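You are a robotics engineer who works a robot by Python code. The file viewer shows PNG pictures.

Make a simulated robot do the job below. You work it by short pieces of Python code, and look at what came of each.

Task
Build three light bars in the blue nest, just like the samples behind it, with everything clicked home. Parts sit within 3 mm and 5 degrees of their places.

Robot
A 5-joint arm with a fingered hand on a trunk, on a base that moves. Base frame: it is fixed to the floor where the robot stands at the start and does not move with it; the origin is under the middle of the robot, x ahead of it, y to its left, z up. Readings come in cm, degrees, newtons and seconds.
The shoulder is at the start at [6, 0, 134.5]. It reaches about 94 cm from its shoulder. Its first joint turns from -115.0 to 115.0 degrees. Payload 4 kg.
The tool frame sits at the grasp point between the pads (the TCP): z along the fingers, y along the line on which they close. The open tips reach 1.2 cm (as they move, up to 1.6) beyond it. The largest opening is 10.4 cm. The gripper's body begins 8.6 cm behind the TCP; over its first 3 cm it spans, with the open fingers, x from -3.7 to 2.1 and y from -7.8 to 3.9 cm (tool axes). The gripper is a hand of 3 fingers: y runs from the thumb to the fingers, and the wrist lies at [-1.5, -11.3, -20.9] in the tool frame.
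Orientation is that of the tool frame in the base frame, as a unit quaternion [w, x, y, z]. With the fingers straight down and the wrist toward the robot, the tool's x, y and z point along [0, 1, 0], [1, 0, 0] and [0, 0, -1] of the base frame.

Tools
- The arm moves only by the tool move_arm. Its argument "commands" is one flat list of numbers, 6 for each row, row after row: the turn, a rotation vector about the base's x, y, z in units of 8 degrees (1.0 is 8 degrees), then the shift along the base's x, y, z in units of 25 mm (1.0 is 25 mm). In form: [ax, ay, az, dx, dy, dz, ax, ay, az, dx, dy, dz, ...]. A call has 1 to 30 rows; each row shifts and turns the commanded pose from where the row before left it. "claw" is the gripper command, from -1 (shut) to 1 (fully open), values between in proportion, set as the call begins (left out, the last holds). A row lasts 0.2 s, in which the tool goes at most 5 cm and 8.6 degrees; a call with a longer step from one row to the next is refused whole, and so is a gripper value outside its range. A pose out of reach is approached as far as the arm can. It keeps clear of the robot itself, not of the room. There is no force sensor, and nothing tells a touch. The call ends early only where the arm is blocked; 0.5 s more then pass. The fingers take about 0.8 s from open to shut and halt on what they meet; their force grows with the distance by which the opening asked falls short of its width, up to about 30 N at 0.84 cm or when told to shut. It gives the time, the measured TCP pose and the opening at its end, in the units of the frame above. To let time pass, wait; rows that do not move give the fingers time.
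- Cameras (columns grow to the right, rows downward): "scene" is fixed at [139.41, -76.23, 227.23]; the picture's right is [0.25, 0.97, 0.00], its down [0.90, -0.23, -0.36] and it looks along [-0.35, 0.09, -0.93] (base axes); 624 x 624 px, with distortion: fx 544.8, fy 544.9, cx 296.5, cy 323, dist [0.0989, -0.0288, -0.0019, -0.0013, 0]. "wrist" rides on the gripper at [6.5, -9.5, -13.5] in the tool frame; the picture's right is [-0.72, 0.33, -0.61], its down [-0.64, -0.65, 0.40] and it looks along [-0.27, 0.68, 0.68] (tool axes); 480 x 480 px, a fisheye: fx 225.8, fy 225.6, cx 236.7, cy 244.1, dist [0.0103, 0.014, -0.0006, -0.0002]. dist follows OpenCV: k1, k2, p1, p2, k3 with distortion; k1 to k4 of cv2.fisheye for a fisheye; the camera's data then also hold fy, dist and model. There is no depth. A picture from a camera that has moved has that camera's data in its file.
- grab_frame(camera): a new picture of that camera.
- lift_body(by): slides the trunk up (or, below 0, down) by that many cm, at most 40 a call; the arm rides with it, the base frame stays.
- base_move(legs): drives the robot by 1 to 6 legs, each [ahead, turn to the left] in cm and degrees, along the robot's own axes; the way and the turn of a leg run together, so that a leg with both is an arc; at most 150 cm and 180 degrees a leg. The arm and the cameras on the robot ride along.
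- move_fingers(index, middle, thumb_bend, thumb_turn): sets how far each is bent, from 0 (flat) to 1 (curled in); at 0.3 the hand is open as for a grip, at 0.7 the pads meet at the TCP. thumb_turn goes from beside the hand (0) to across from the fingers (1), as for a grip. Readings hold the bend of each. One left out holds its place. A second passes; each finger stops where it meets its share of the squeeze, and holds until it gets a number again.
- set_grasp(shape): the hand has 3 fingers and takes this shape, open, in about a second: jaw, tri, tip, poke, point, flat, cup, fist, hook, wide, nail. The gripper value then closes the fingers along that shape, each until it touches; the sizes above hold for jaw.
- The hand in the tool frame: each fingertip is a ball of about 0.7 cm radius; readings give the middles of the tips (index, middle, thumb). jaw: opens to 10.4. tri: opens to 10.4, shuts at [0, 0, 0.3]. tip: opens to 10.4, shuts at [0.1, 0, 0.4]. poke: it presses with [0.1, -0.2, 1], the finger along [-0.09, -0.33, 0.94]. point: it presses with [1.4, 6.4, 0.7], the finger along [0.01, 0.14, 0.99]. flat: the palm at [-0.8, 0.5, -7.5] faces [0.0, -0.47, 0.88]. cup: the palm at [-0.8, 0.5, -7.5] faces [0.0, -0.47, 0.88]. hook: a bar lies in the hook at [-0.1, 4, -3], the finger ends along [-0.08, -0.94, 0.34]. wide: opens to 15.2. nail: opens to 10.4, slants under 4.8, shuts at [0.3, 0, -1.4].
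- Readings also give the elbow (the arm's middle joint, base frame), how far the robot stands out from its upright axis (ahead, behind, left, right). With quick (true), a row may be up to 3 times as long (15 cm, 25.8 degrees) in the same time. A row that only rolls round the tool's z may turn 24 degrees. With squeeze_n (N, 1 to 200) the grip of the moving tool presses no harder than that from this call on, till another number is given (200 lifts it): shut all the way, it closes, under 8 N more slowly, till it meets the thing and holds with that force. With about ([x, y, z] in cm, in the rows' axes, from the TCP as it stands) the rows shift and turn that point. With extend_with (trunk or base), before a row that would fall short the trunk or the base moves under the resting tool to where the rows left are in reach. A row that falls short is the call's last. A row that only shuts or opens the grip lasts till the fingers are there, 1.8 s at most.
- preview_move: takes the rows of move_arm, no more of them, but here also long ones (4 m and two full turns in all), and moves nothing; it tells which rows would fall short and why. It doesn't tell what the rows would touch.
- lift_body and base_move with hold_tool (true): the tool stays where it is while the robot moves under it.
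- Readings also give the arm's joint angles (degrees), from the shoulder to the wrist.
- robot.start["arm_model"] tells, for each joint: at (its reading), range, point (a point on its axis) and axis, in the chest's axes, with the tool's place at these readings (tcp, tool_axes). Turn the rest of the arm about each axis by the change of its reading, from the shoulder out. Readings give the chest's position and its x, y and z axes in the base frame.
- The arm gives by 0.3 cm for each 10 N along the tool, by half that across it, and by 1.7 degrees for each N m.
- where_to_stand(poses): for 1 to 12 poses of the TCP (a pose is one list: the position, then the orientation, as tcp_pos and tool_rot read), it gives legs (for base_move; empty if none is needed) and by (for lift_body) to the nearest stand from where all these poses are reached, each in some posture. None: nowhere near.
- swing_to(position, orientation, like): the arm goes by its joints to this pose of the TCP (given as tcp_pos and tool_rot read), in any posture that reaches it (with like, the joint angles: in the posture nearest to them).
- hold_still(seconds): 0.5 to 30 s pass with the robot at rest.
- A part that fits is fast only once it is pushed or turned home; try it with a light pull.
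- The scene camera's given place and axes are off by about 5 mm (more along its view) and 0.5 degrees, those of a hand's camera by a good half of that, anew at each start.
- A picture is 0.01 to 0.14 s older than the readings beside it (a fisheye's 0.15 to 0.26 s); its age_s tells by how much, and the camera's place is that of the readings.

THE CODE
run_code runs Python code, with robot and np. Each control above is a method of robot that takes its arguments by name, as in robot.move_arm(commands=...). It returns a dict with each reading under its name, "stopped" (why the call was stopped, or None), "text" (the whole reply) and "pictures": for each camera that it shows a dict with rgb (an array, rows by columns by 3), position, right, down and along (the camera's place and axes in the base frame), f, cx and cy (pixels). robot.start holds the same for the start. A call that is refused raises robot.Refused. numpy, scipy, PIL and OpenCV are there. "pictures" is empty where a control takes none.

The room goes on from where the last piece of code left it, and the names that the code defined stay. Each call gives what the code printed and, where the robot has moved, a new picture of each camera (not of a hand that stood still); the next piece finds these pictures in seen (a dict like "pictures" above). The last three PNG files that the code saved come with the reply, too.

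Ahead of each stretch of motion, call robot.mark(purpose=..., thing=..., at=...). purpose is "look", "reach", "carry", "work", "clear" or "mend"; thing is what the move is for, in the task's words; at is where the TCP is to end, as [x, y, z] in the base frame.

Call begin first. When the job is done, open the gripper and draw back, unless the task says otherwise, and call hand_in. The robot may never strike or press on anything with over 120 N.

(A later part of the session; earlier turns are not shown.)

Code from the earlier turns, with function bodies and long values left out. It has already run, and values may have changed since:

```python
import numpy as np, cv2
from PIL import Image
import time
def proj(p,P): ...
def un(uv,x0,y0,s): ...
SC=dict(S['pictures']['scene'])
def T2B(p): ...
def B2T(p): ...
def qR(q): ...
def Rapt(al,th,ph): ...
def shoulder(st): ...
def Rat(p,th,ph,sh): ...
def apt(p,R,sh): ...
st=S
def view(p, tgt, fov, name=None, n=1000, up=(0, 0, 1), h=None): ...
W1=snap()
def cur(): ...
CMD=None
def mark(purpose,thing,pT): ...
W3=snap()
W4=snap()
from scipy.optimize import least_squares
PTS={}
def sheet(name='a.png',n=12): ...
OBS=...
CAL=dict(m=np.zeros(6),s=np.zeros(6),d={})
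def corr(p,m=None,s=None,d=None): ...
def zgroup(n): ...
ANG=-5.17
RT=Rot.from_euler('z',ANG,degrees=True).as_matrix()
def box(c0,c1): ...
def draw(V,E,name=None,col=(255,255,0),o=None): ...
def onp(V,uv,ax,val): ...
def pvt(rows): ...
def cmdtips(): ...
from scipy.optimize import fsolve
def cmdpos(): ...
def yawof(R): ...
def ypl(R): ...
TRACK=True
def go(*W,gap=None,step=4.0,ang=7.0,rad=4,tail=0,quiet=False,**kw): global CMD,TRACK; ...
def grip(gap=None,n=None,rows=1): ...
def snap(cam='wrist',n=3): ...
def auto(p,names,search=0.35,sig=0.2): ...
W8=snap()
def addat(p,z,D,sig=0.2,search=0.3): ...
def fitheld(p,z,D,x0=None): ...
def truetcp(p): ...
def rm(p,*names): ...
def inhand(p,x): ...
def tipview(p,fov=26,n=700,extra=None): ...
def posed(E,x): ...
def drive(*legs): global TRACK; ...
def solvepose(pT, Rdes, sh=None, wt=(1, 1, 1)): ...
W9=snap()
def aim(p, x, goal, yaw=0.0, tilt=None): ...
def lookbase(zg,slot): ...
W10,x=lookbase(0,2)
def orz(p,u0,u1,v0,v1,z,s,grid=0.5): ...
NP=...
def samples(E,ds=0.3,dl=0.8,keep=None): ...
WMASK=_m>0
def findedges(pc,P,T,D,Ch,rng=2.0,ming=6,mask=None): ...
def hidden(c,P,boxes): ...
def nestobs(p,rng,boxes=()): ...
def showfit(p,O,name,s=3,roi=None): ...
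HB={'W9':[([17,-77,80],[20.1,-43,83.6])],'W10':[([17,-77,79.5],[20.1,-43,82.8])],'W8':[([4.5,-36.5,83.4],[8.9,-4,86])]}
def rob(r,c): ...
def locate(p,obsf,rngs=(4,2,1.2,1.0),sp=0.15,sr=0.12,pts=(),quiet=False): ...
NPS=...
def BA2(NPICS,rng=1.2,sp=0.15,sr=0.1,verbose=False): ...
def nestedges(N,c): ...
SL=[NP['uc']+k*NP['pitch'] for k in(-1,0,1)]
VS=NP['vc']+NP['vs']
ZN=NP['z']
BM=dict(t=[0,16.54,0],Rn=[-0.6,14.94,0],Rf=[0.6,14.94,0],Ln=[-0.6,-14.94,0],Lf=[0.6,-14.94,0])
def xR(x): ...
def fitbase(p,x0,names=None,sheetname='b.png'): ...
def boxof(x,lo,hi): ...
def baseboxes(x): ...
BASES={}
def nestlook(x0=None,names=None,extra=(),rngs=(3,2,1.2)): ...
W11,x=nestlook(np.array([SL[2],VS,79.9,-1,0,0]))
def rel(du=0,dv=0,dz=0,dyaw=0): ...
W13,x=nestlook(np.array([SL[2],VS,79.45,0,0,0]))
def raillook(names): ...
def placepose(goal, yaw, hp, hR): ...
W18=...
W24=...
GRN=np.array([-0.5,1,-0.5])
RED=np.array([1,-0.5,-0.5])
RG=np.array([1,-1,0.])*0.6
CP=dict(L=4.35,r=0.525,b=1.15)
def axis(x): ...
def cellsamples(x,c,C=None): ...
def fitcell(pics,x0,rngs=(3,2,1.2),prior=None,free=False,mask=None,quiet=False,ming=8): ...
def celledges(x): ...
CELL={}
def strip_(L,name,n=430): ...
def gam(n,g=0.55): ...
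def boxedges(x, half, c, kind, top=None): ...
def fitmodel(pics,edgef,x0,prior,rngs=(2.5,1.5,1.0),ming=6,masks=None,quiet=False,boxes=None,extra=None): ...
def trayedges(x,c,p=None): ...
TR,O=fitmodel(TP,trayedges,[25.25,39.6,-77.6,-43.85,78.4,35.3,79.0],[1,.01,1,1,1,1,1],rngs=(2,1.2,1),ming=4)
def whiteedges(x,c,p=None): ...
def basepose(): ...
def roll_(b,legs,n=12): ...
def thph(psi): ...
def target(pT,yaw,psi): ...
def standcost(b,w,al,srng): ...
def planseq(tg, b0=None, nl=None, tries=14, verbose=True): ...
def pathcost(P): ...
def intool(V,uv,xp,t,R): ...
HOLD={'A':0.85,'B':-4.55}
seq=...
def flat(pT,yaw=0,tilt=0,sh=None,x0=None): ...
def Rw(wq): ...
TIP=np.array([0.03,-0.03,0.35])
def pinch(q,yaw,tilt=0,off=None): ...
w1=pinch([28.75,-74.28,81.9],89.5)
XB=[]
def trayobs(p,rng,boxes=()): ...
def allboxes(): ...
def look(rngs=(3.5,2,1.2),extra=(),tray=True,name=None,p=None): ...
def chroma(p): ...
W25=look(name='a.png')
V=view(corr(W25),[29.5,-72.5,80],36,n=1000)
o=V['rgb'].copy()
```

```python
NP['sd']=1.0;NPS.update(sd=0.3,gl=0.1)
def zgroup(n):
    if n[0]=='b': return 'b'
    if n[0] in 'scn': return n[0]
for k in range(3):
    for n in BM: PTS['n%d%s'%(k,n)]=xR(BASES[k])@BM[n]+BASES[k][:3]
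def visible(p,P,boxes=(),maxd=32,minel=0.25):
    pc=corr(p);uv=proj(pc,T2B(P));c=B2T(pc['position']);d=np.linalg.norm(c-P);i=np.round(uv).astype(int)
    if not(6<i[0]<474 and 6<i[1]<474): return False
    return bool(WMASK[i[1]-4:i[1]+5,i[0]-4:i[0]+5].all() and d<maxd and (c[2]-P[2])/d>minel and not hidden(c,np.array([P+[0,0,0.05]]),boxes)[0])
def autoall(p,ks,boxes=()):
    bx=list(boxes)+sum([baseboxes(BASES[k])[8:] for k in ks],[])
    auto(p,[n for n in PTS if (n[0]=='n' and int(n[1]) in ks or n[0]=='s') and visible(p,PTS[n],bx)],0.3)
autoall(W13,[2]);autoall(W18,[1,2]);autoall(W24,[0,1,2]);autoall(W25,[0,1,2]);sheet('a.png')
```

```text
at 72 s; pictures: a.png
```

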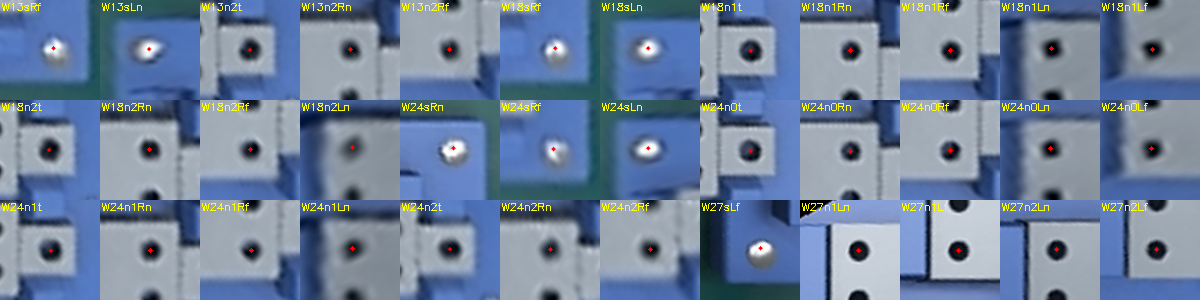

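```python
for p in(W13,W18,W24,W25): rm(p,'sRf','sLn','sRn','sLf')
OBS[:]=[(p,n,uv,sg*(2 if n[0]=='s' else 1)) for p,n,uv,sg in OBS]
NPICS=[W1,W3,W4,W8,W9,W10,W11,W13,W18,W24,W25]
t0=time.time();BA2(NPICS,2.0);EO=BA2(NPICS,1.2,verbose=True);print(time.time()-t0)
showfit(W25,[EO[-1]],'a.png',4,(20,0,300,270));
```

```text
cost 141.85817674661843 n 2222
m [-0.09  0.17  0.25  0.17  0.07 -0.16] [0.04 0.04 0.07 0.05 0.05 0.05]
s [ 0.14 -0.07  0.44 -0.11 -0.05  0.5 ] [0.44 0.44 0.43 0.16 0.17 0.09]
{'uc': (12.63, 0.05), 'vc': (-60.03, 0.05), 'yaw': (0.01, 0.06), 'z': (78.89, 0.07), 'hu': (8.98, 0.01), 'hv': (18.52, 0.03), 'pitch': (5.82, 0.01), 'vs': (-0.51, 0.01), 'gv': (8.66, 0.02), 'gi': (1.36, 0.0), 'gw': (0.61, 0.01), 'gh': (0.7, 0.01), 'ch': (0.26, 0.0), 'sl': (15.76, 0.02), 'sw': (1.15, 0.02), 'bi': (0.8, 0.01), 'bw': (0.96, 0.01), 'bd': (1.01, 0.03), 'go': (-0.12, 0.04), 'sd': (1.26, 0.06), 'gl': (0.71, 0.04)}
W1 4 mad 0.18 max 0.36 [-0.04 -0.01 -0.03 -0.04  0.05 -0.05]
W3 3 mad 0.12 max 0.26 [ 0.01 -0.04 -0.04 -0.03  0.04 -0.06]
W4 16 mad 0.04 max 0.36 [ 0.06 -0.07 -0.02 -0.05  0.    0.08]
W8 5 mad 0.04 max 0.09 [-0.02  0.   -0.27  0.05 -0.02  0.01]
W13 3 mad 0.04 max 0.06 [ 0.04  0.    0.05 -0.02 -0.03  0.04]
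W18 9 mad 0.02 max 0.12 [-0.2  -0.01 -0.08  0.   -0.    0.08]
W24 12 mad 0.00 max 0.05 [-0.11  0.01 -0.05 -0.15  0.02  0.21]
W27 4 mad 0.02 max 0.04 [ 0.09 -0.03 -0.01 -0.03 -0.04 -0.06]
SC 21 mad 0.05 max 0.45 None
W2 4 mad 0.12 max 0.38 [-0.   -0.05  0.01 -0.03  0.    0.  ]
W0 3 mad 0.38 max 0.49 [ 0.   -0.01  0.03 -0.01 -0.   -0.03]
W5 14 mad 0.04 max 0.21 [-0.04 -0.08  0.27  0.07 -0.06 -0.06]
W6 14 mad 0.04 max 0.20 [ 0.05  0.11 -0.06  0.02  0.1  -0.09]
W7 9 mad 0.08 max 0.45 [-0.06  0.04 -0.04  0.07 -0.06 -0.01]
W1e 285 mad 0.10 max 0.87 [-0.04 -0.01 -0.03 -0.04  0.05 -0.05]
W3e 285 mad 0.12 max 0.95 [ 0.01 -0.04 -0.04 -0.03  0.04 -0.06]
W4e 213 mad 0.07 max 0.37 [ 0.06 -0.07 -0.02 -0.05  0.    0.08]
W8e 164 mad 0.06 max 0.38 [-0.02  0.   -0.27  0.05 -0.02  0.01]
W9e 143 mad 0.08 max 0.38 [ 0.01 -0.02  0.03 -0.02 -0.02  0.02]
W10e 131 mad 0.08 max 0.29 [ 0.14  0.11  0.21  0.24  0.   -0.18]
W11e 169 mad 0.10 max 1.06 [ 0.06  0.05  0.02 -0.01 -0.    0.02]
W13e 226 mad 0.09 max 0.48 [ 0.04  0.    0.05 -0.02 -0.03  0.04]
W18e 205 mad 0.09 max 0.54 [-0.2  -0.01 -0.08  0.   -0.    0.08]
W24e 130 mad 0.07 max 0.76 [-0.11  0.01 -0.05 -0.15  0.02  0.21]
W27e 97 mad 0.09 max 1.22 [ 0.09 -0.03 -0.01 -0.03 -0.04 -0.06]
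b0Lf [  6.25 -35.47  79.56];b0Ln [  5.05 -35.47  79.56];b0Rf [ 6.27 -5.59 79.56];b0Rn [ 5.07 -5.59 79.56];b0t [ 5.67 -3.98 79.56];b1Lf [ 11.27 -35.48  79.56];b1Ln [ 10.07 -35.48  79.56];b1Rf [11.29 -5.59 79.56];b1Rn [10.09 -5.58 79.56];b1t [10.69 -3.98 79.56];b2Lf [ 16.28 -35.5   79.56];b2Ln [ 15.07 -35.48  79.56];b2Rf [16.28 -5.57 79.56];b2Rn [15.09 -5.57 79.56];b2t [15.69 -3.96 79.56];cF [66.87 -0.47 77.75];cN [ 0.68 -0.49 77.74];n0Lf [  7.35 -75.46  79.43];n0Ln [  6.14 -75.5   79.43];n0Rf [  7.44 -45.51  79.43];n0Rn [  6.24 -45.51  79.43];n0t [  6.86 -43.9   79.43];n1Lf [ 13.19 -75.51  79.43];n1Ln [ 11.98 -75.5   79.43];n1Rf [ 13.25 -45.57  79.43];n1Rn [ 12.04 -45.57  79.43];n1t [ 12.65 -43.96  79.43];n2Lf [ 19.09 -75.52  79.43];n2Ln [ 17.89 -75.51  79.42];n2Rf [ 19.1  -45.56  79.43];n2Rn [ 17.89 -45.56  79.43];n2t [ 18.5  -43.96  79.43];sLf [ 20.75 -77.65  78.89];sLn [  4.52 -77.62  78.89];sRf [ 20.72 -42.57  78.89];sRn [  4.46 -42.54  78.89];45.59202027320862
at 72 s; pictures: a.png
```

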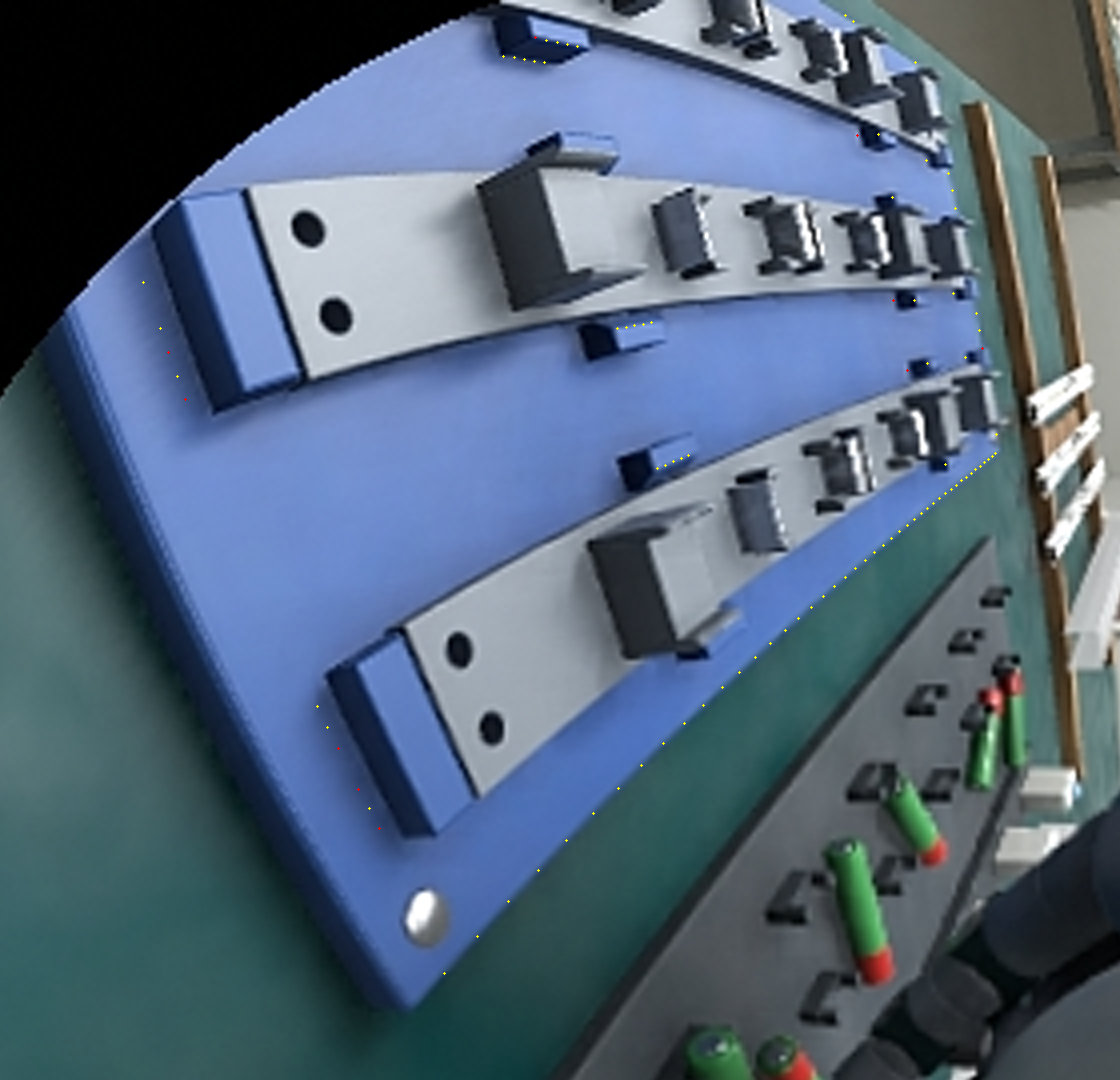

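```python
pc=corr(W25)
for uv in([153,232],[215,412],[325,680],[403,837],[588,362],[628,492],[503,58],[580,324],[618,460]): print(uv,onp(pc,un(uv,20,0,4),2,ZN),onp(pc,un(uv,20,0,4),2,ZN+0.7))
print(NP['vc']+NP['vs']-NP['sl'],NP['vc']+NP['vs']+NP['go']-NP['gv']+NP['gl'])
```

```text
[153, 232] [ 11.47 -77.23  78.89] [ 11.76 -77.7   79.59]
[215, 412] [ 13.81 -77.24  78.89] [ 13.93 -77.71  79.59]
[325, 680] [ 17.35 -77.28  78.89] [ 17.22 -77.75  79.59]
[403, 837] [ 19.69 -77.28  78.89] [ 19.39 -77.74  79.59]
[588, 362] [ 14.66 -70.04  78.89] [ 14.72 -71.02  79.59]
[628, 492] [ 17.13 -70.01  78.89] [ 17.02 -71.    79.59]
[503, 58] [  8.84 -70.    78.89] [  9.31 -70.98  79.59]
[580, 324] [ 13.95 -69.95  78.89] [ 14.06 -70.94  79.59]
[618, 460] [ 16.51 -70.02  78.89] [ 16.44 -71.    79.59]
-76.30526525468336 -68.60575596832936
at 72 s; pictures: none, as the robot has not moved
```

```python
NP['sd']=0.97;NP['gl']=0.7;NP['go']=-0.11
BA2(NPICS,1.5);EO=BA2(NPICS,1.0,verbose=False)
print(CAL['m'],{k:round(v,2) for k,v in NP.items()},CAL['d'][W25['id']])
SL=[NP['uc']+k*NP['pitch'] for k in(-1,0,1)];VS=NP['vc']+NP['vs'];ZN=NP['z']
for k in range(3): print([PTS['n%d%s'%(k,n)].round(2).tolist() for n in BM])
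V=view(corr(W25),[29,-73.5,79.6],26,n=1000);o=V['rgb'].copy()
CP.update(L=4.3,r=0.525,b=1.1)
draw(V,celledges(np.array([28.7,-74.28,79.5,0,0])),o=o);draw(V,celledges(np.array([31.54,-71.18,78.95,194.1,0])),'a.png',o=o);
```

```text
[-0.09  0.17  0.25  0.17  0.09 -0.17] {'uc': 12.63, 'vc': -60.04, 'yaw': 0.01, 'z': 78.89, 'hu': 8.98, 'hv': 18.53, 'pitch': 5.82, 'vs': -0.51, 'gv': 8.66, 'gl': 0.72, 'gi': 1.36, 'gw': 0.6, 'gh': 0.7, 'ch': 0.25, 'sl': 15.77, 'sw': 1.15, 'sd': 0.94, 'bi': 0.8, 'bw': 0.96, 'bd': 1.02, 'th': 0.9, 'go': -0.12} [ 0.08 -0.02 -0.   -0.01 -0.1  -0.03]
[[6.86, -43.91, 79.43], [6.24, -45.52, 79.43], [7.44, -45.52, 79.43], [6.14, -75.5, 79.43], [7.35, -75.47, 79.43]]
[[12.65, -43.97, 79.43], [12.04, -45.58, 79.43], [13.24, -45.58, 79.43], [11.98, -75.51, 79.43], [13.19, -75.51, 79.43]]
[[18.5, -43.97, 79.43], [17.89, -45.58, 79.43], [19.09, -45.57, 79.43], [17.89, -75.51, 79.43], [19.09, -75.52, 79.43]]
at 72 s; pictures: a.png
```

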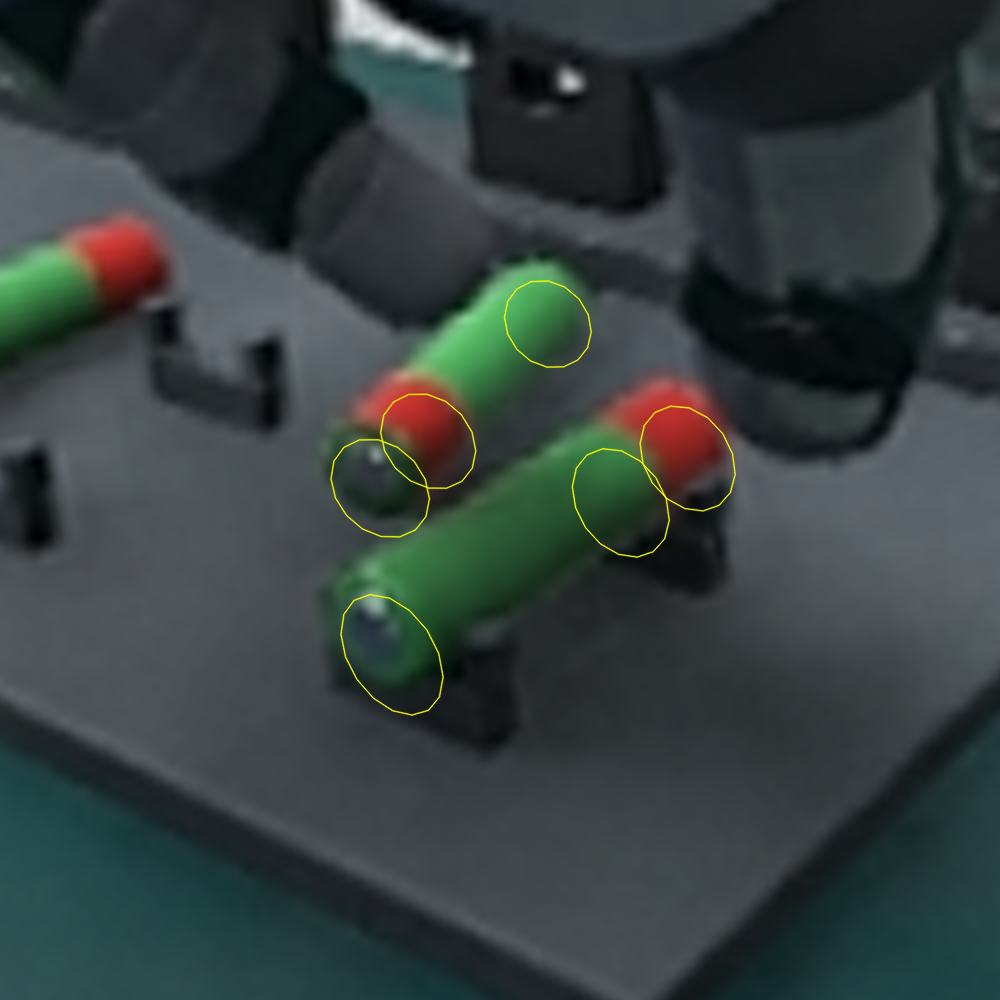

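```python
ZTR=78.62
def reach(q,yaw,p,k=0.7,tilt=0):
    # pinch point q, allowing for the offset between aim and true pose seen in picture p
    e=truetcp(p)[0]-B2T(cmdpos());wq=pinch(q,yaw,tilt);wq[:3]=list(np.array(wq[:3])-k*e);return wq
go(reach([28.65,-74.28,79.98],89.3,W25),step=1.0,tail=1)
W26=look();t,R=truetcp(W26);print([(t+R@f).round(2) for f in st['fingertips']])
Image.fromarray(tipview(W26,30,800)).save('a.png')
```

```text
t 72.7 tcp [ 28.48 -74.32  80.17] yaw,tilt,lean [ 89.3   -0.2  -37.13] gap 2.42 rows 4 err [ 0.09 -0.13 -0.18] rot [-0.21 -0.12 -0.1 ]
W28 d [ 0.04 -0.22  0.01  0.05 -0.1  -0.15] n 175 mad px 0.11 true tcp [ 28.52 -74.54  80.18]
   true-aim [ 0.12 -0.35 -0.18] ypl [ 89.15  -0.15 -37.23]
[array([ 28.84, -72.61,  79.83]), array([ 26.38, -74.95,  84.39]), array([ 28.69, -76.43,  80.06])]
at 73 s; pictures: scene, wrist, a.png
```

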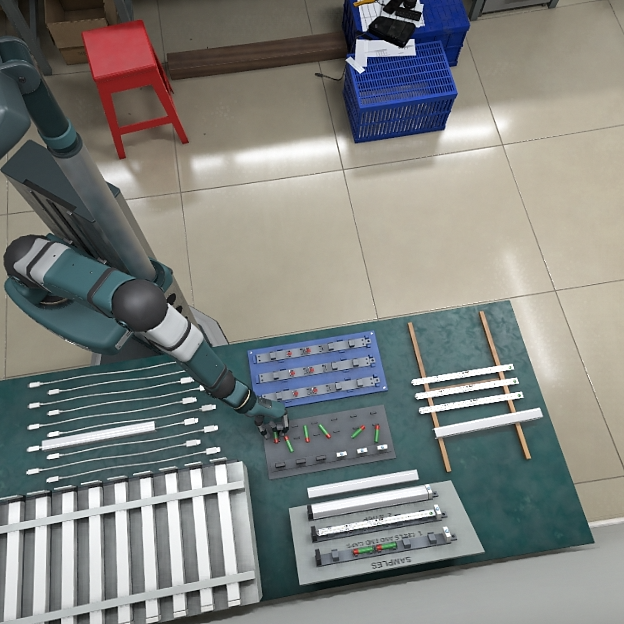

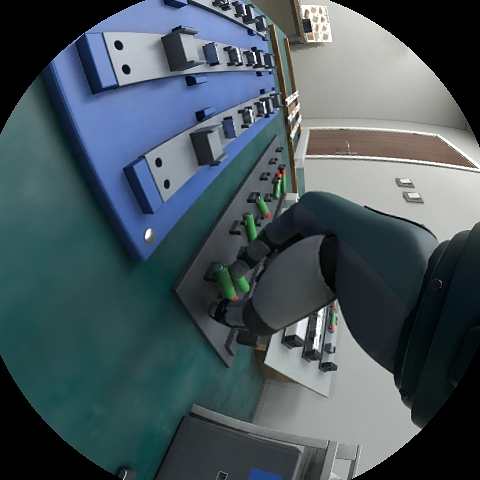

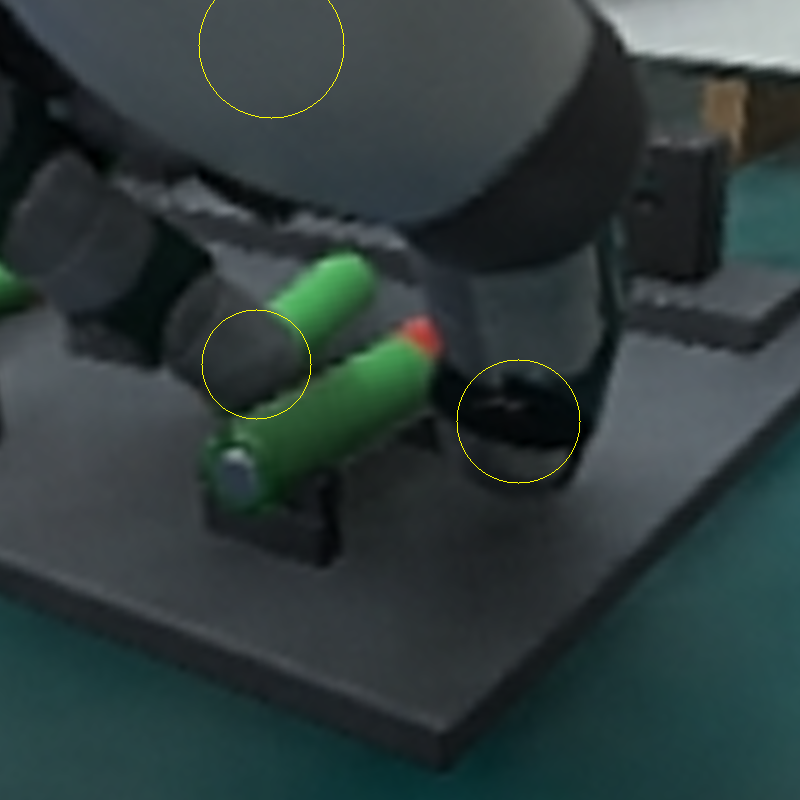

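```python
QLOG=[]
_go=go
def rel(du=0,dv=0,dz=0,dyaw=0,dtilt=0):
    pc=B2T(cmdpos());R=CMD[1] if TRACK else cur()[1];y=ypl(R);a=apt(T2B(pc),R,shoulder(st));return flat(pc+[du,dv,dz],y[0]+dyaw,y[1]+dtilt,x0=[a[1],a[2]+0.01])
go(rel(-0.05,0.2,0.05),gap=2.0,step=0.5)
grip(n=8)
mark('carry','first cell',[SL[2],VS+HOLD['B'],80.5])
go(rel(0,0,1.5),rel(-2,-1,6),step=2,rad=1,tail=1)
W27=look();t,R=truetcp(W27);print(st['finger_gap'],st['fingertips'])
CMASK=np.ones((480,480),bool)
xc=fitcell([chroma(W27)],np.r_[t+R@TIP-[0,0,0.2],0,0],prior=[.5,.08,.5,6,15],mask=CMASK)
Image.fromarray(tipview(W27,30,800,celledges(xc))).save('a.png');print(R.T@(xc[:3]-t),R.T@axis(xc))
```

```text
t 73.4 tcp [ 28.39 -74.03  80.28] yaw,tilt,lean [ 89.22  -0.06 -37.02] gap 2.2 rows 1 err [ 0.04 -0.05 -0.13] rot [-0.07 -0.23 -0.17]
t 75.2 tcp [ 28.45 -74.06  80.4 ] [ 89.22  -0.06 -37.02] gap 0.84 bend [0.68, 0.97, 0.66, 1.0] tips [[0.17, 0.92, 0.44], [-0.86, -0.25, -5.34], [-0.02, -1.14, 0.21]]
t 76.6 tcp [ 26.36 -75.14  86.35] yaw,tilt,lean [ 89.33   0.19 -35.55] gap 0.81 rows 6 err [ 0.01 -0.14 -0.05] rot [ 0.19 -0.02 -0.06]
W29 d [ 0.07 -0.14 -0.15 -0.1  -0.12 -0.01] n 263 mad px 0.15 true tcp [ 26.43 -75.28  86.2 ]
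   true-aim [ 0.09 -0.3  -0.2 ] ypl [ 89.32   0.08 -35.67]
0.81 [[0.08, 0.83, 0.44], [-0.78, -0.24, -5.92], [-0.02, -1.19, 0.14]]
cell [ 26.64 -75.34  85.71   1.27  -1.14] sd [0.5  0.07 0.06 4.74 4.32] n [10] mad 0.06
[ 0.12 -0.05  0.52] [-0.8   0.03  0.6 ]
at 77 s; pictures: scene, wrist, a.png
```

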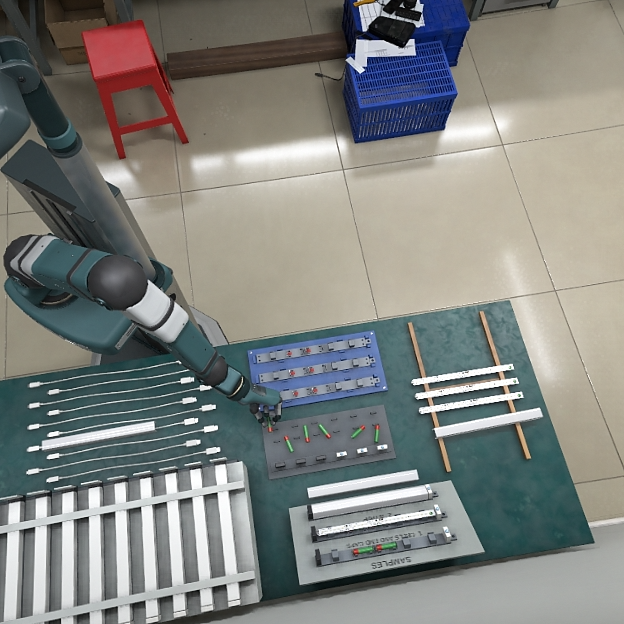

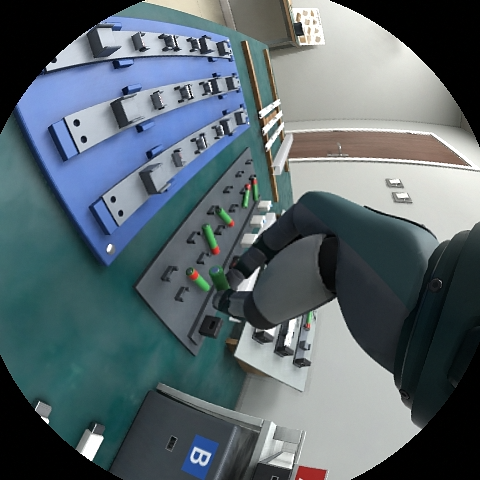

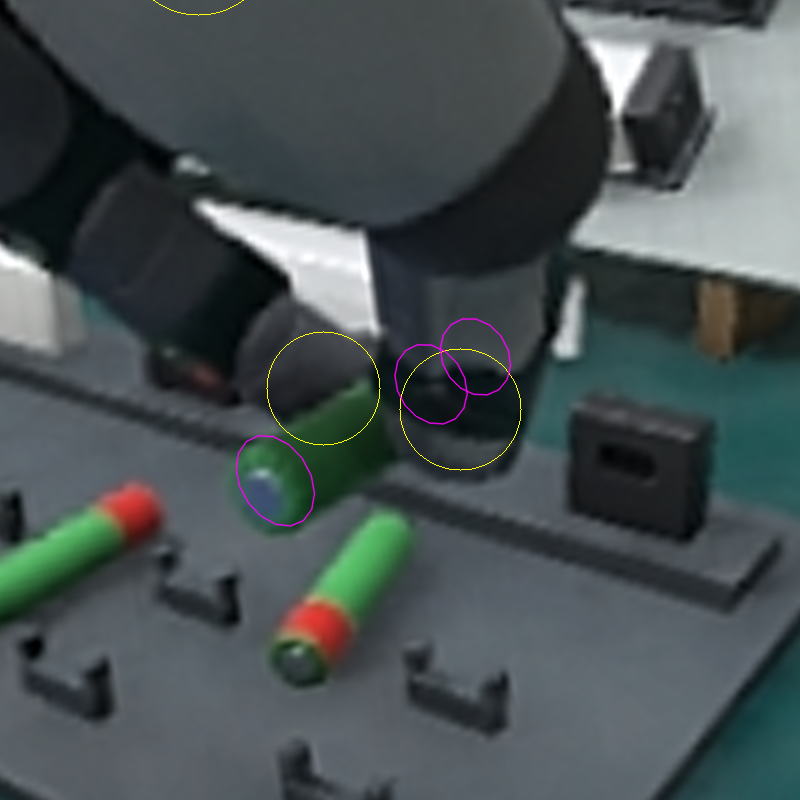

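```python
def cellsamples(x,c,C=None,side=None):
    C=C or CP;a=axis(x);o=x[:3];d=c-o;dp=d-(d@a)*a;D_=np.linalg.norm(dp);e1=dp/D_;e2=np.cross(a,e1);r=C['r'];h=C['L']/2;t0=np.arccos(r/D_)
    f=d@a/np.linalg.norm(d) if side is None else side
    P=[];T=[];D=[];Ch=[]
    for sg in(-1,1):
        n=np.cos(t0)*e1+sg*np.sin(t0)*e2
        for s in np.linspace(-h+.2,h-C['b']-.2,9): P.append(o+s*a+r*n);T.append(a);D.append(n);Ch.append(GRN)
        for s in np.linspace(h-C['b']+.25,h-.25,3): P.append(o+s*a+r*n);T.append(a);D.append(n);Ch.append(RED)
    for t in np.linspace(-1.0,1.0,6):
        n=np.cos(t)*e1+np.sin(t)*e2;tt=-np.sin(t)*e1+np.cos(t)*e2
        P.append(o+(h-C['b'])*a+r*n);T.append(tt);D.append(-a);Ch.append(RG)
        P.append(o+(h-0.08)*a+r*n);T.append(tt);D.append(a);Ch.append(RED)
        P.append(o-h*a+r*n*(-1 if f<0 else 1));T.append(tt);D.append(-a-n*(1 if f<0 else 0)*0.3);Ch.append(GRN)
    return np.array(P),np.array(T),np.array(D),np.array(Ch)
def handhide(p,P):
    # points hidden behind the pinching fingers, as seen by the camera of p
    s=p['st'];t,R=truetcp(p) if p['model']=='fisheye' else (B2T(s['tcp_pos']),RT.T@qR(s['tool_rot']));c=B2T(corr(p)['position']);f=np.array(s['fingertips']);h=np.zeros(len(P),bool)
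    balls=[(f[0]+k*np.array([0,0.65,-0.75]),0.8+0.06*k) for k in np.arange(0,4.1,.4)]+[(f[2]+k*np.array([0,-0.6,-0.8]),0.92+0.15*k) for k in np.arange(0,5.1,.4)]
    for b,r in balls:
        b=t+R@b;d=P-c;L=np.linalg.norm(d,axis=1);d=d/L[:,None];s_=d@(b-c);dist=np.linalg.norm((b-c)-s_[:,None]*d,axis=1);h|=(dist<r)&(s_<L+0.2)
    return h
def fitcell(pics,x0,rngs=(3,2,1.2),prior=None,free=False,quiet=False,ming=6,hand=False,extra=None,boxes=None):
    x=np.array(x0,float);pcs=[chroma(corr(p)) for p in pics];cs=[B2T(q['position']) for q in pcs];C=dict(CP)
    pr=np.array(prior if prior is not None else [2,2,2,30,30],float);x0=x.copy()
    for rng in rngs:
        O=[]
        for p,q,c in zip(pics,pcs,cs):
            a=axis(x);f=(c-x[:3])@a/np.linalg.norm(c-x[:3]);P,T,D,Ch=cellsamples(x,c,C,f);qq,n,ok=findedges(q,P,T,D,Ch,rng if q['model']=='fisheye' else min(rng,1.5),ming,CMASK if hand else None)
            if hand: ok&=~handhide(p,P)
            if boxes is not None: ok&=~hidden(c,P,boxes)
            O.append((qq,n,ok,f))
        def res(z):
            Cc=dict(zip(C,z[5:])) if free else C
            return np.concatenate([rob(((proj(q,T2B(cellsamples(z[:5],c,Cc,o[3])[0]))-o[0])*o[1]).sum(1)[o[2]],0.4*rng)/0.3 for q,c,o in zip(pcs,cs,O)]+[(z[:5]-x0)/pr]+([extra(z[:5])] if extra else []))
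        s=least_squares(res,np.r_[x,list(C.values())] if free else x);x=s.x[:5]
        if free: C=dict(zip(C,s.x[5:]))
    sd=np.sqrt(np.diag(np.linalg.pinv(s.jac.T@s.jac)))
    if not quiet: print('cell',s.x,'sd',sd[:5],'n',[int(o[2].sum()) for o in O],'mad %.2f'%(np.median(abs(s.fun))*0.3))
    return x
for k in(1,2,3): fitcell([SC,W1,W3,W25]+([W27] if k>1 else []),CELL[k],free=True,rngs=(2,1.2,1))
a=apt(*cur(),shoulder(st));psi=ypl(cur()[1])[0]-(a[0]-ANG);print(psi,[ (p,ypl(RT@Rapt(0,*thph(p)))[2].round(1)) for p in(37,38,39,40)])
o=planseq([([SL[2],VS+HOLD['B'],80.6],0,38.8),([32.1,-71.0,79.5],-76,-36),([SL[2],VS+HOLD['A'],80.6],0,-36)],nl=[1,1,2],tries=5)
```

```text
cell [ 28.76 -74.2   79.65  -2.85  -0.75   4.43   0.56   1.23] sd [0.02 0.01 0.01 0.52 0.47] n [41, 41, 31, 25] mad 0.23
cell [ 31.58 -71.05  79.19 194.04  -0.22   4.55   0.55   1.06] sd [0.02 0.01 0.01 0.27 0.37] n [40, 38, 39, 16, 36] mad 0.19
cell [ 29.68 -66.01  79.21   0.15  -0.21   4.25   0.54   1.08] sd [0.02 0.01 0.01 0.44 0.39] n [36, 41, 40, 26, 39] mad 0.23
37.73754509910271 [(37, np.float64(-34.6)), (38, np.float64(-36.1)), (39, np.float64(-37.6)), (40, np.float64(-39.2))]
cost 272.5
  legs [[-108.1, -84.0]] stand [ -28.38  -17.62 -124.38] al -39 off 0.15 s 49.8 q 86 pen 0.01
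  legs [[32.3, 125.7]] stand [-15.89 -40.65   1.34] al -40 off 0.02 s 35.1 q -41 pen 0.01
  legs [[-7.6, 79.0], [-55.6, 15.7]] stand [ -22.97 -100.59   96.04] al 36 off -0.08 s 37.9 q -60 pen 0.00
at 77 s; pictures: none, as the robot has not moved
```

```python
def cellinhand(p,x):
    t,R=truetcp(p);return R.T@(x[:3]-t),R.T@axis(x)
t,R=truetcp(W27)
xc=fitcell([W27],np.r_[t+R@TIP-[0,0,0.2],0,0],prior=[.12,.08,.2,4,8],hand=True);ch=cellinhand(W27,xc);print(ch)
drive([-108.1,-84.0])
def cellpose(goal,ch,yaw0=0,gam=-90):
    # hand pose that puts the held cell's middle at goal, its red end towards gam
    yaw=yaw0
    for i in range(4):
        wq=pinch(goal,yaw,off=ch[0]);a=Rw(wq)@ch[1];yaw+=(gam-np.degrees(np.arctan2(a[1],a[0]))+180)%360-180
    return wq,np.r_[goal,gam,np.degrees(np.arcsin(a[2]))]
def holder(k,h):
    R_=(PTS['n%dRn'%k]+PTS['n%dRf'%k])/2;L_=(PTS['n%dLn'%k]+PTS['n%dLf'%k])/2;e=(R_-L_)/np.linalg.norm(R_-L_)
    return (R_+L_)/2+e*HOLD[h]
g=holder(2,'B')+[0,0.03,2.3];wq,x0=cellpose(g,ch);print(np.array(wq),x0)
go([wq[0],wq[1],85.5,wq[3],wq[4]],wq,step=2.5,rad=2,tail=1)
W28=look();S28=snap('scene')
t,R=truetcp(W28);a=R@ch[1];x0=np.r_[t+R@ch[0],np.degrees(np.arctan2(a[1],a[0])),np.degrees(np.arcsin(a[2]))];print(x0)
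xc=fitcell([W28,S28],x0,prior=[.1,.2,.2,4,8],hand=True)
Image.fromarray(tipview(W28,40,1000,celledges(xc))).save('a.png')
V=view(corr(S28),xc[:3],6,n=800,up=(-1,0,0));draw(V,celledges(xc),'b.png');
```

```text
cell [ 26.5  -75.31  85.68   0.06   0.06] sd [0.08 0.06 0.05 2.68 2.27] n [18] mad 0.15
(array([ 0.24, -0.02,  0.46]), array([-0.81,  0.01,  0.58]))
t 82.5 tcpT [ 15.62 -51.87  86.27] al,th,ph,off [-30.26  49.75  49.79  -0.03] gap 0.42 shT [-33.48 -21.21 118.51] head -122.53 q [-92.1, 50.5, 0.0, 113.2, 0.0, -33.4, -49.9]
[ 18.51 -64.99  82.25  49.68  50.25] [ 18.49 -65.06  81.73 -90.     0.27]
t 84.5 tcp [ 18.5  -65.12  82.12] yaw,tilt,lean [ -0.83  -0.1  -35.95] gap 0.41 rows 9 err [-0.01 -0.13 -0.13] rot [-0.06  0.1  -0.09]
W30 d [-0.    0.01 -0.04  0.08 -0.   -0.12] n 208 mad px 0.16 true tcp [ 18.5  -65.11  82.08]
   true-aim [-0.01 -0.12 -0.15] ypl [ -0.95  -0.1  -35.87]
[ 18.47 -65.18  81.57 -90.21   0.25]
cell [ 18.67 -65.35  81.42 -96.33   2.31] sd [0.02 0.03 0.03 0.93 1.23] n [15, 22] mad 0.23
at 85 s; pictures: scene, wrist, a.png, b.png
```

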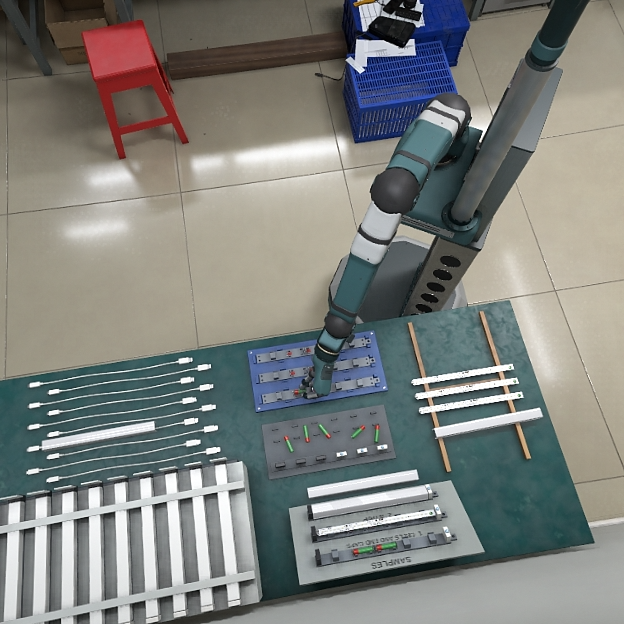

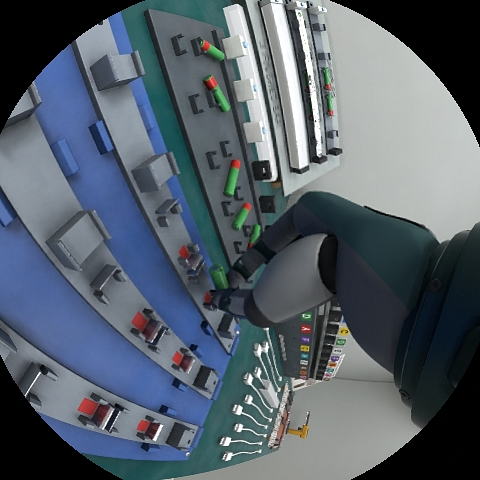

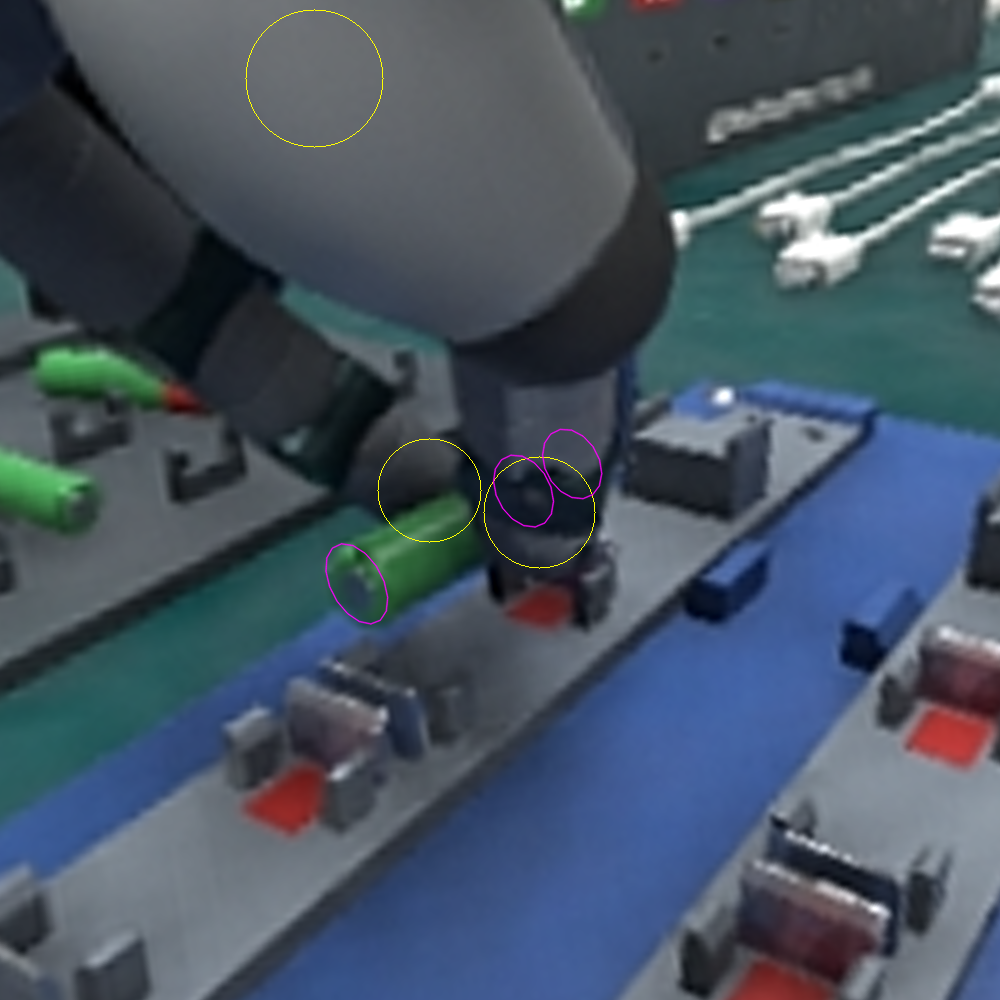

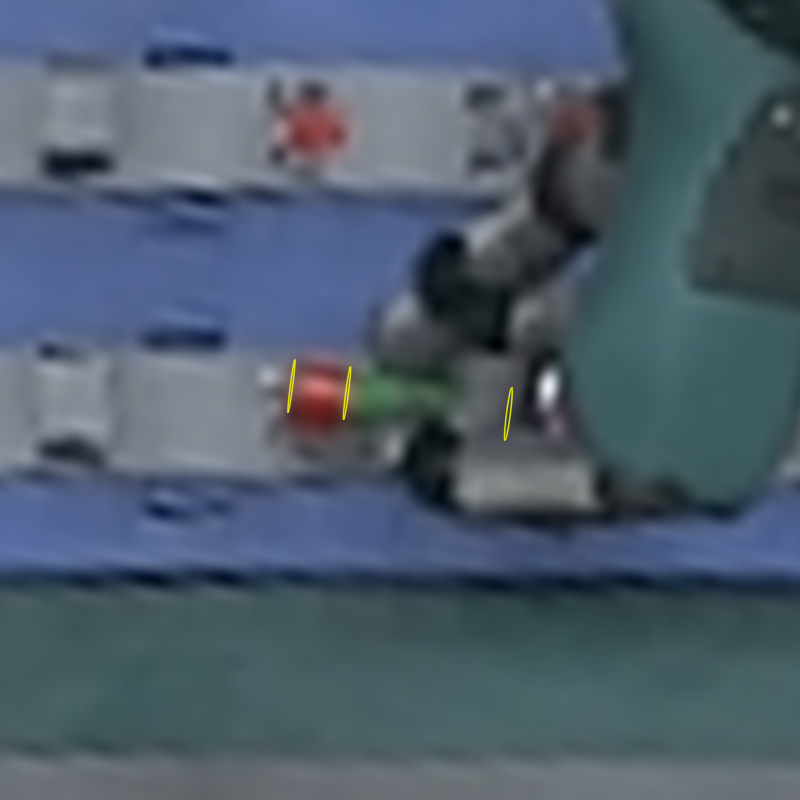

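```python
print(st['fingertips'],st['finger_gap'],st['bend'])
_hh=handhide
def handhide(p,P):
    s=p['st'];t,R=truetcp(p) if p['model']=='fisheye' else (B2T(s['tcp_pos']),RT.T@qR(s['tool_rot']));c=B2T(corr(p)['position']);f=np.array(s['fingertips']);h=np.zeros(len(P),bool)
    ex=0 if p['model']=='fisheye' else 0.35
    balls=[(f[0]+k*np.array([0,0.75,-0.65]),0.8+0.06*k+ex) for k in np.arange(0,4.1,.4)]+[(f[2]+k*np.array([0,-0.6,-0.8]),0.92+0.15*k+ex) for k in np.arange(0,5.1,.4)]
    if ex: balls+=[(np.array([-1,y,z]),1.3) for y,z in((0.5,-2.8),(2,-2.8),(3.4,-3),(0,-4.5))]+[(np.array([-0.5,y,z]),2.8) for y,z in((2,-6.5),(0,-8),(-3,-8),(-4,-11))]
    for b,r in balls:
        b=t+R@b;d=P-c;L=np.linalg.norm(d,axis=1);d=d/L[:,None];s_=d@(b-c);dist=np.linalg.norm((b-c)-s_[:,None]*d,axis=1);h|=(dist<r)&(s_<L+0.2)
    return h
def sceneobs(p,rng=1.0):
    # shift of the scene camera's view of the nest against the model
    pass
CP.update(L=4.35,r=0.54,b=1.1)
xc=fitcell([W28,S28],x0,prior=[.15,.3,.3,5,10],hand=True)
xw=fitcell([W28],x0,prior=[.1,.15,.3,3,10],hand=True)
a=tipview(W28,24,650,celledges(xc));V=view(corr(S28),xc[:3],4,n=650,up=(-1,0,0));b=draw(V,celledges(xc))
Image.fromarray(np.hstack([a,b])).save('a.png')
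t,R=truetcp(W28);print([(t+R@f).round(2) for f in st['fingertips']])
pc=corr(W28);print(B2T(pc['position']))
V=view(pc,[12.6,-62.5,80],26,'b.png',1000)
```

```text
[[0.08, 0.83, 0.44], [-0.78, -0.24, -5.92], [0.1, -1.02, 0.14]] 0.41 [0.68, 1.0, 0.67, 1.0]
cell [ 18.7  -65.36  81.41 -95.13   1.7 ] sd [0.02 0.03 0.03 0.94 1.16] n [15, 19] mad 0.13
cell [ 18.59 -65.13  81.51 -91.85  -0.48] sd [0.07 0.09 0.06 2.47 2.07] n [16] mad 0.10
[array([ 19.33, -65.31,  81.68]), array([ 18.32, -62.27,  87.34]), array([ 17.48, -65.09,  81.91])]
[  9.39 -51.94  89.08]
at 85 s; pictures: a.png, b.png
```

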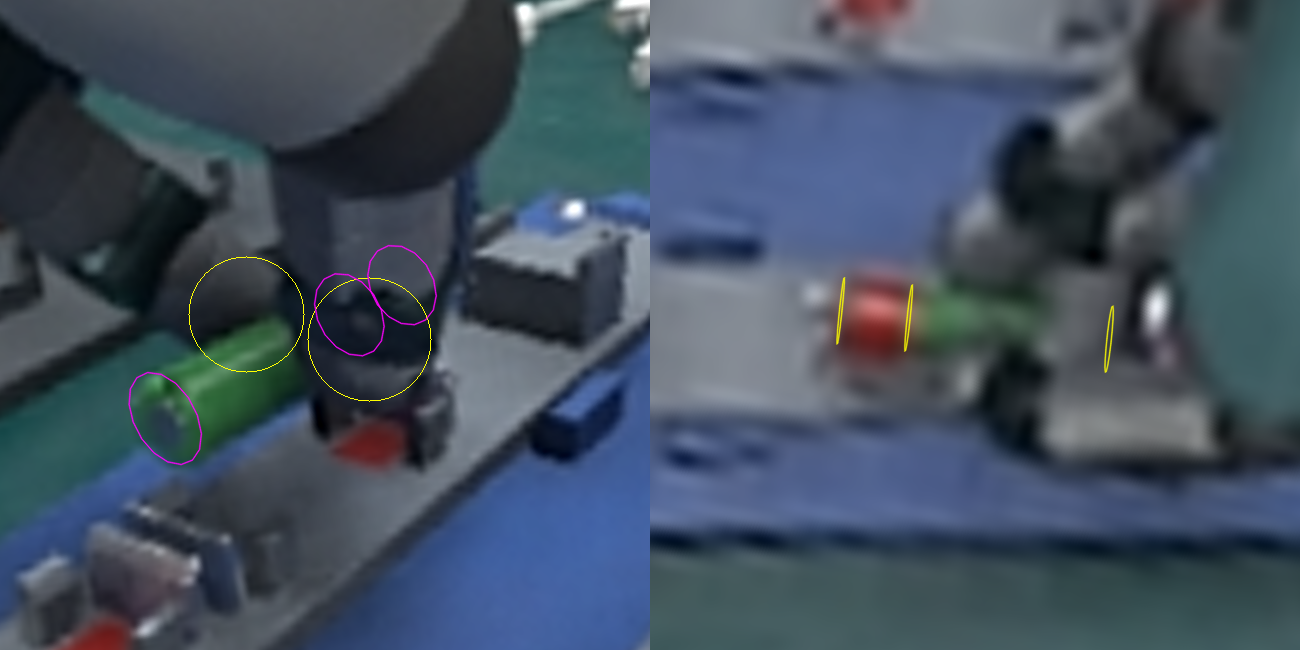

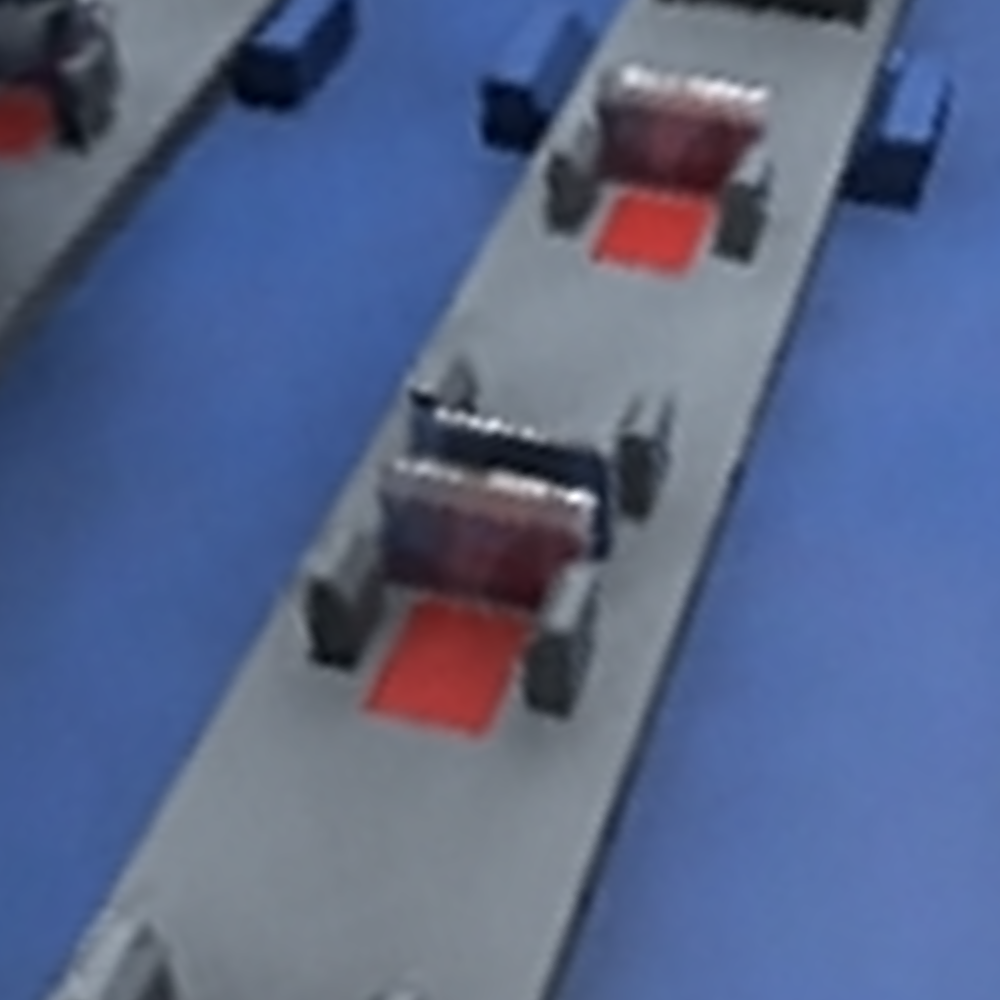

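```python
go(rel(-0.1,0.16,-0.4),rel(-0.1,0.16,-1.1),step=0.4,rad=0.1,tail=1)
def cellcheck(x0,pr=(.1,.15,.3,3,10),scene=True):
    p=look();s=snap('scene');xw=fitcell([p],x0,prior=pr,hand=True);xs=fitcell([p,s],x0,prior=pr,hand=True)
    a=tipview(p,24,650,celledges(xs));V=view(corr(s),xs[:3],4,n=650,up=(-1,0,0));b=draw(V,celledges(xs))
    Image.fromarray(np.hstack([a,b])).save('a.png');print(st['finger_gap'],st['fingertips']);return p,xs
W29,xc=cellcheck(np.array([18.5,-65.1,80.35,-91,0]))
```

```text
t 86.0 tcp [ 18.58 -64.85  81.49] yaw,tilt,lean [ -0.67   0.12 -36.2 ] gap 0.08 rows 5 err [ 0.17 -0.02  0.36] rot [-0.39 -0.11  0.06]
W32 d [ 0.   -0.05 -0.07 -0.11 -0.07 -0.1 ] n 205 mad px 0.18 true tcp [ 18.58 -64.9   81.42]
   true-aim [ 0.17 -0.07  0.29] ypl [ -0.78   0.2  -36.3 ]
cell [ 18.54 -65.11  80.26 -91.42   5.7 ] sd [0.09 0.15 0.11 2.84 3.31] n [8] mad 0.11
cell [ 18.47 -65.47  80.34 -88.87   2.53] sd [0.03 0.03 0.03 0.81 1.64] n [7, 18] mad 0.12
0.08 [[0.09, 0.45, 0.4], [-0.74, -0.33, -5.21], [-0.08, -0.71, 0.25]]
at 86 s; pictures: scene, wrist, a.png
```

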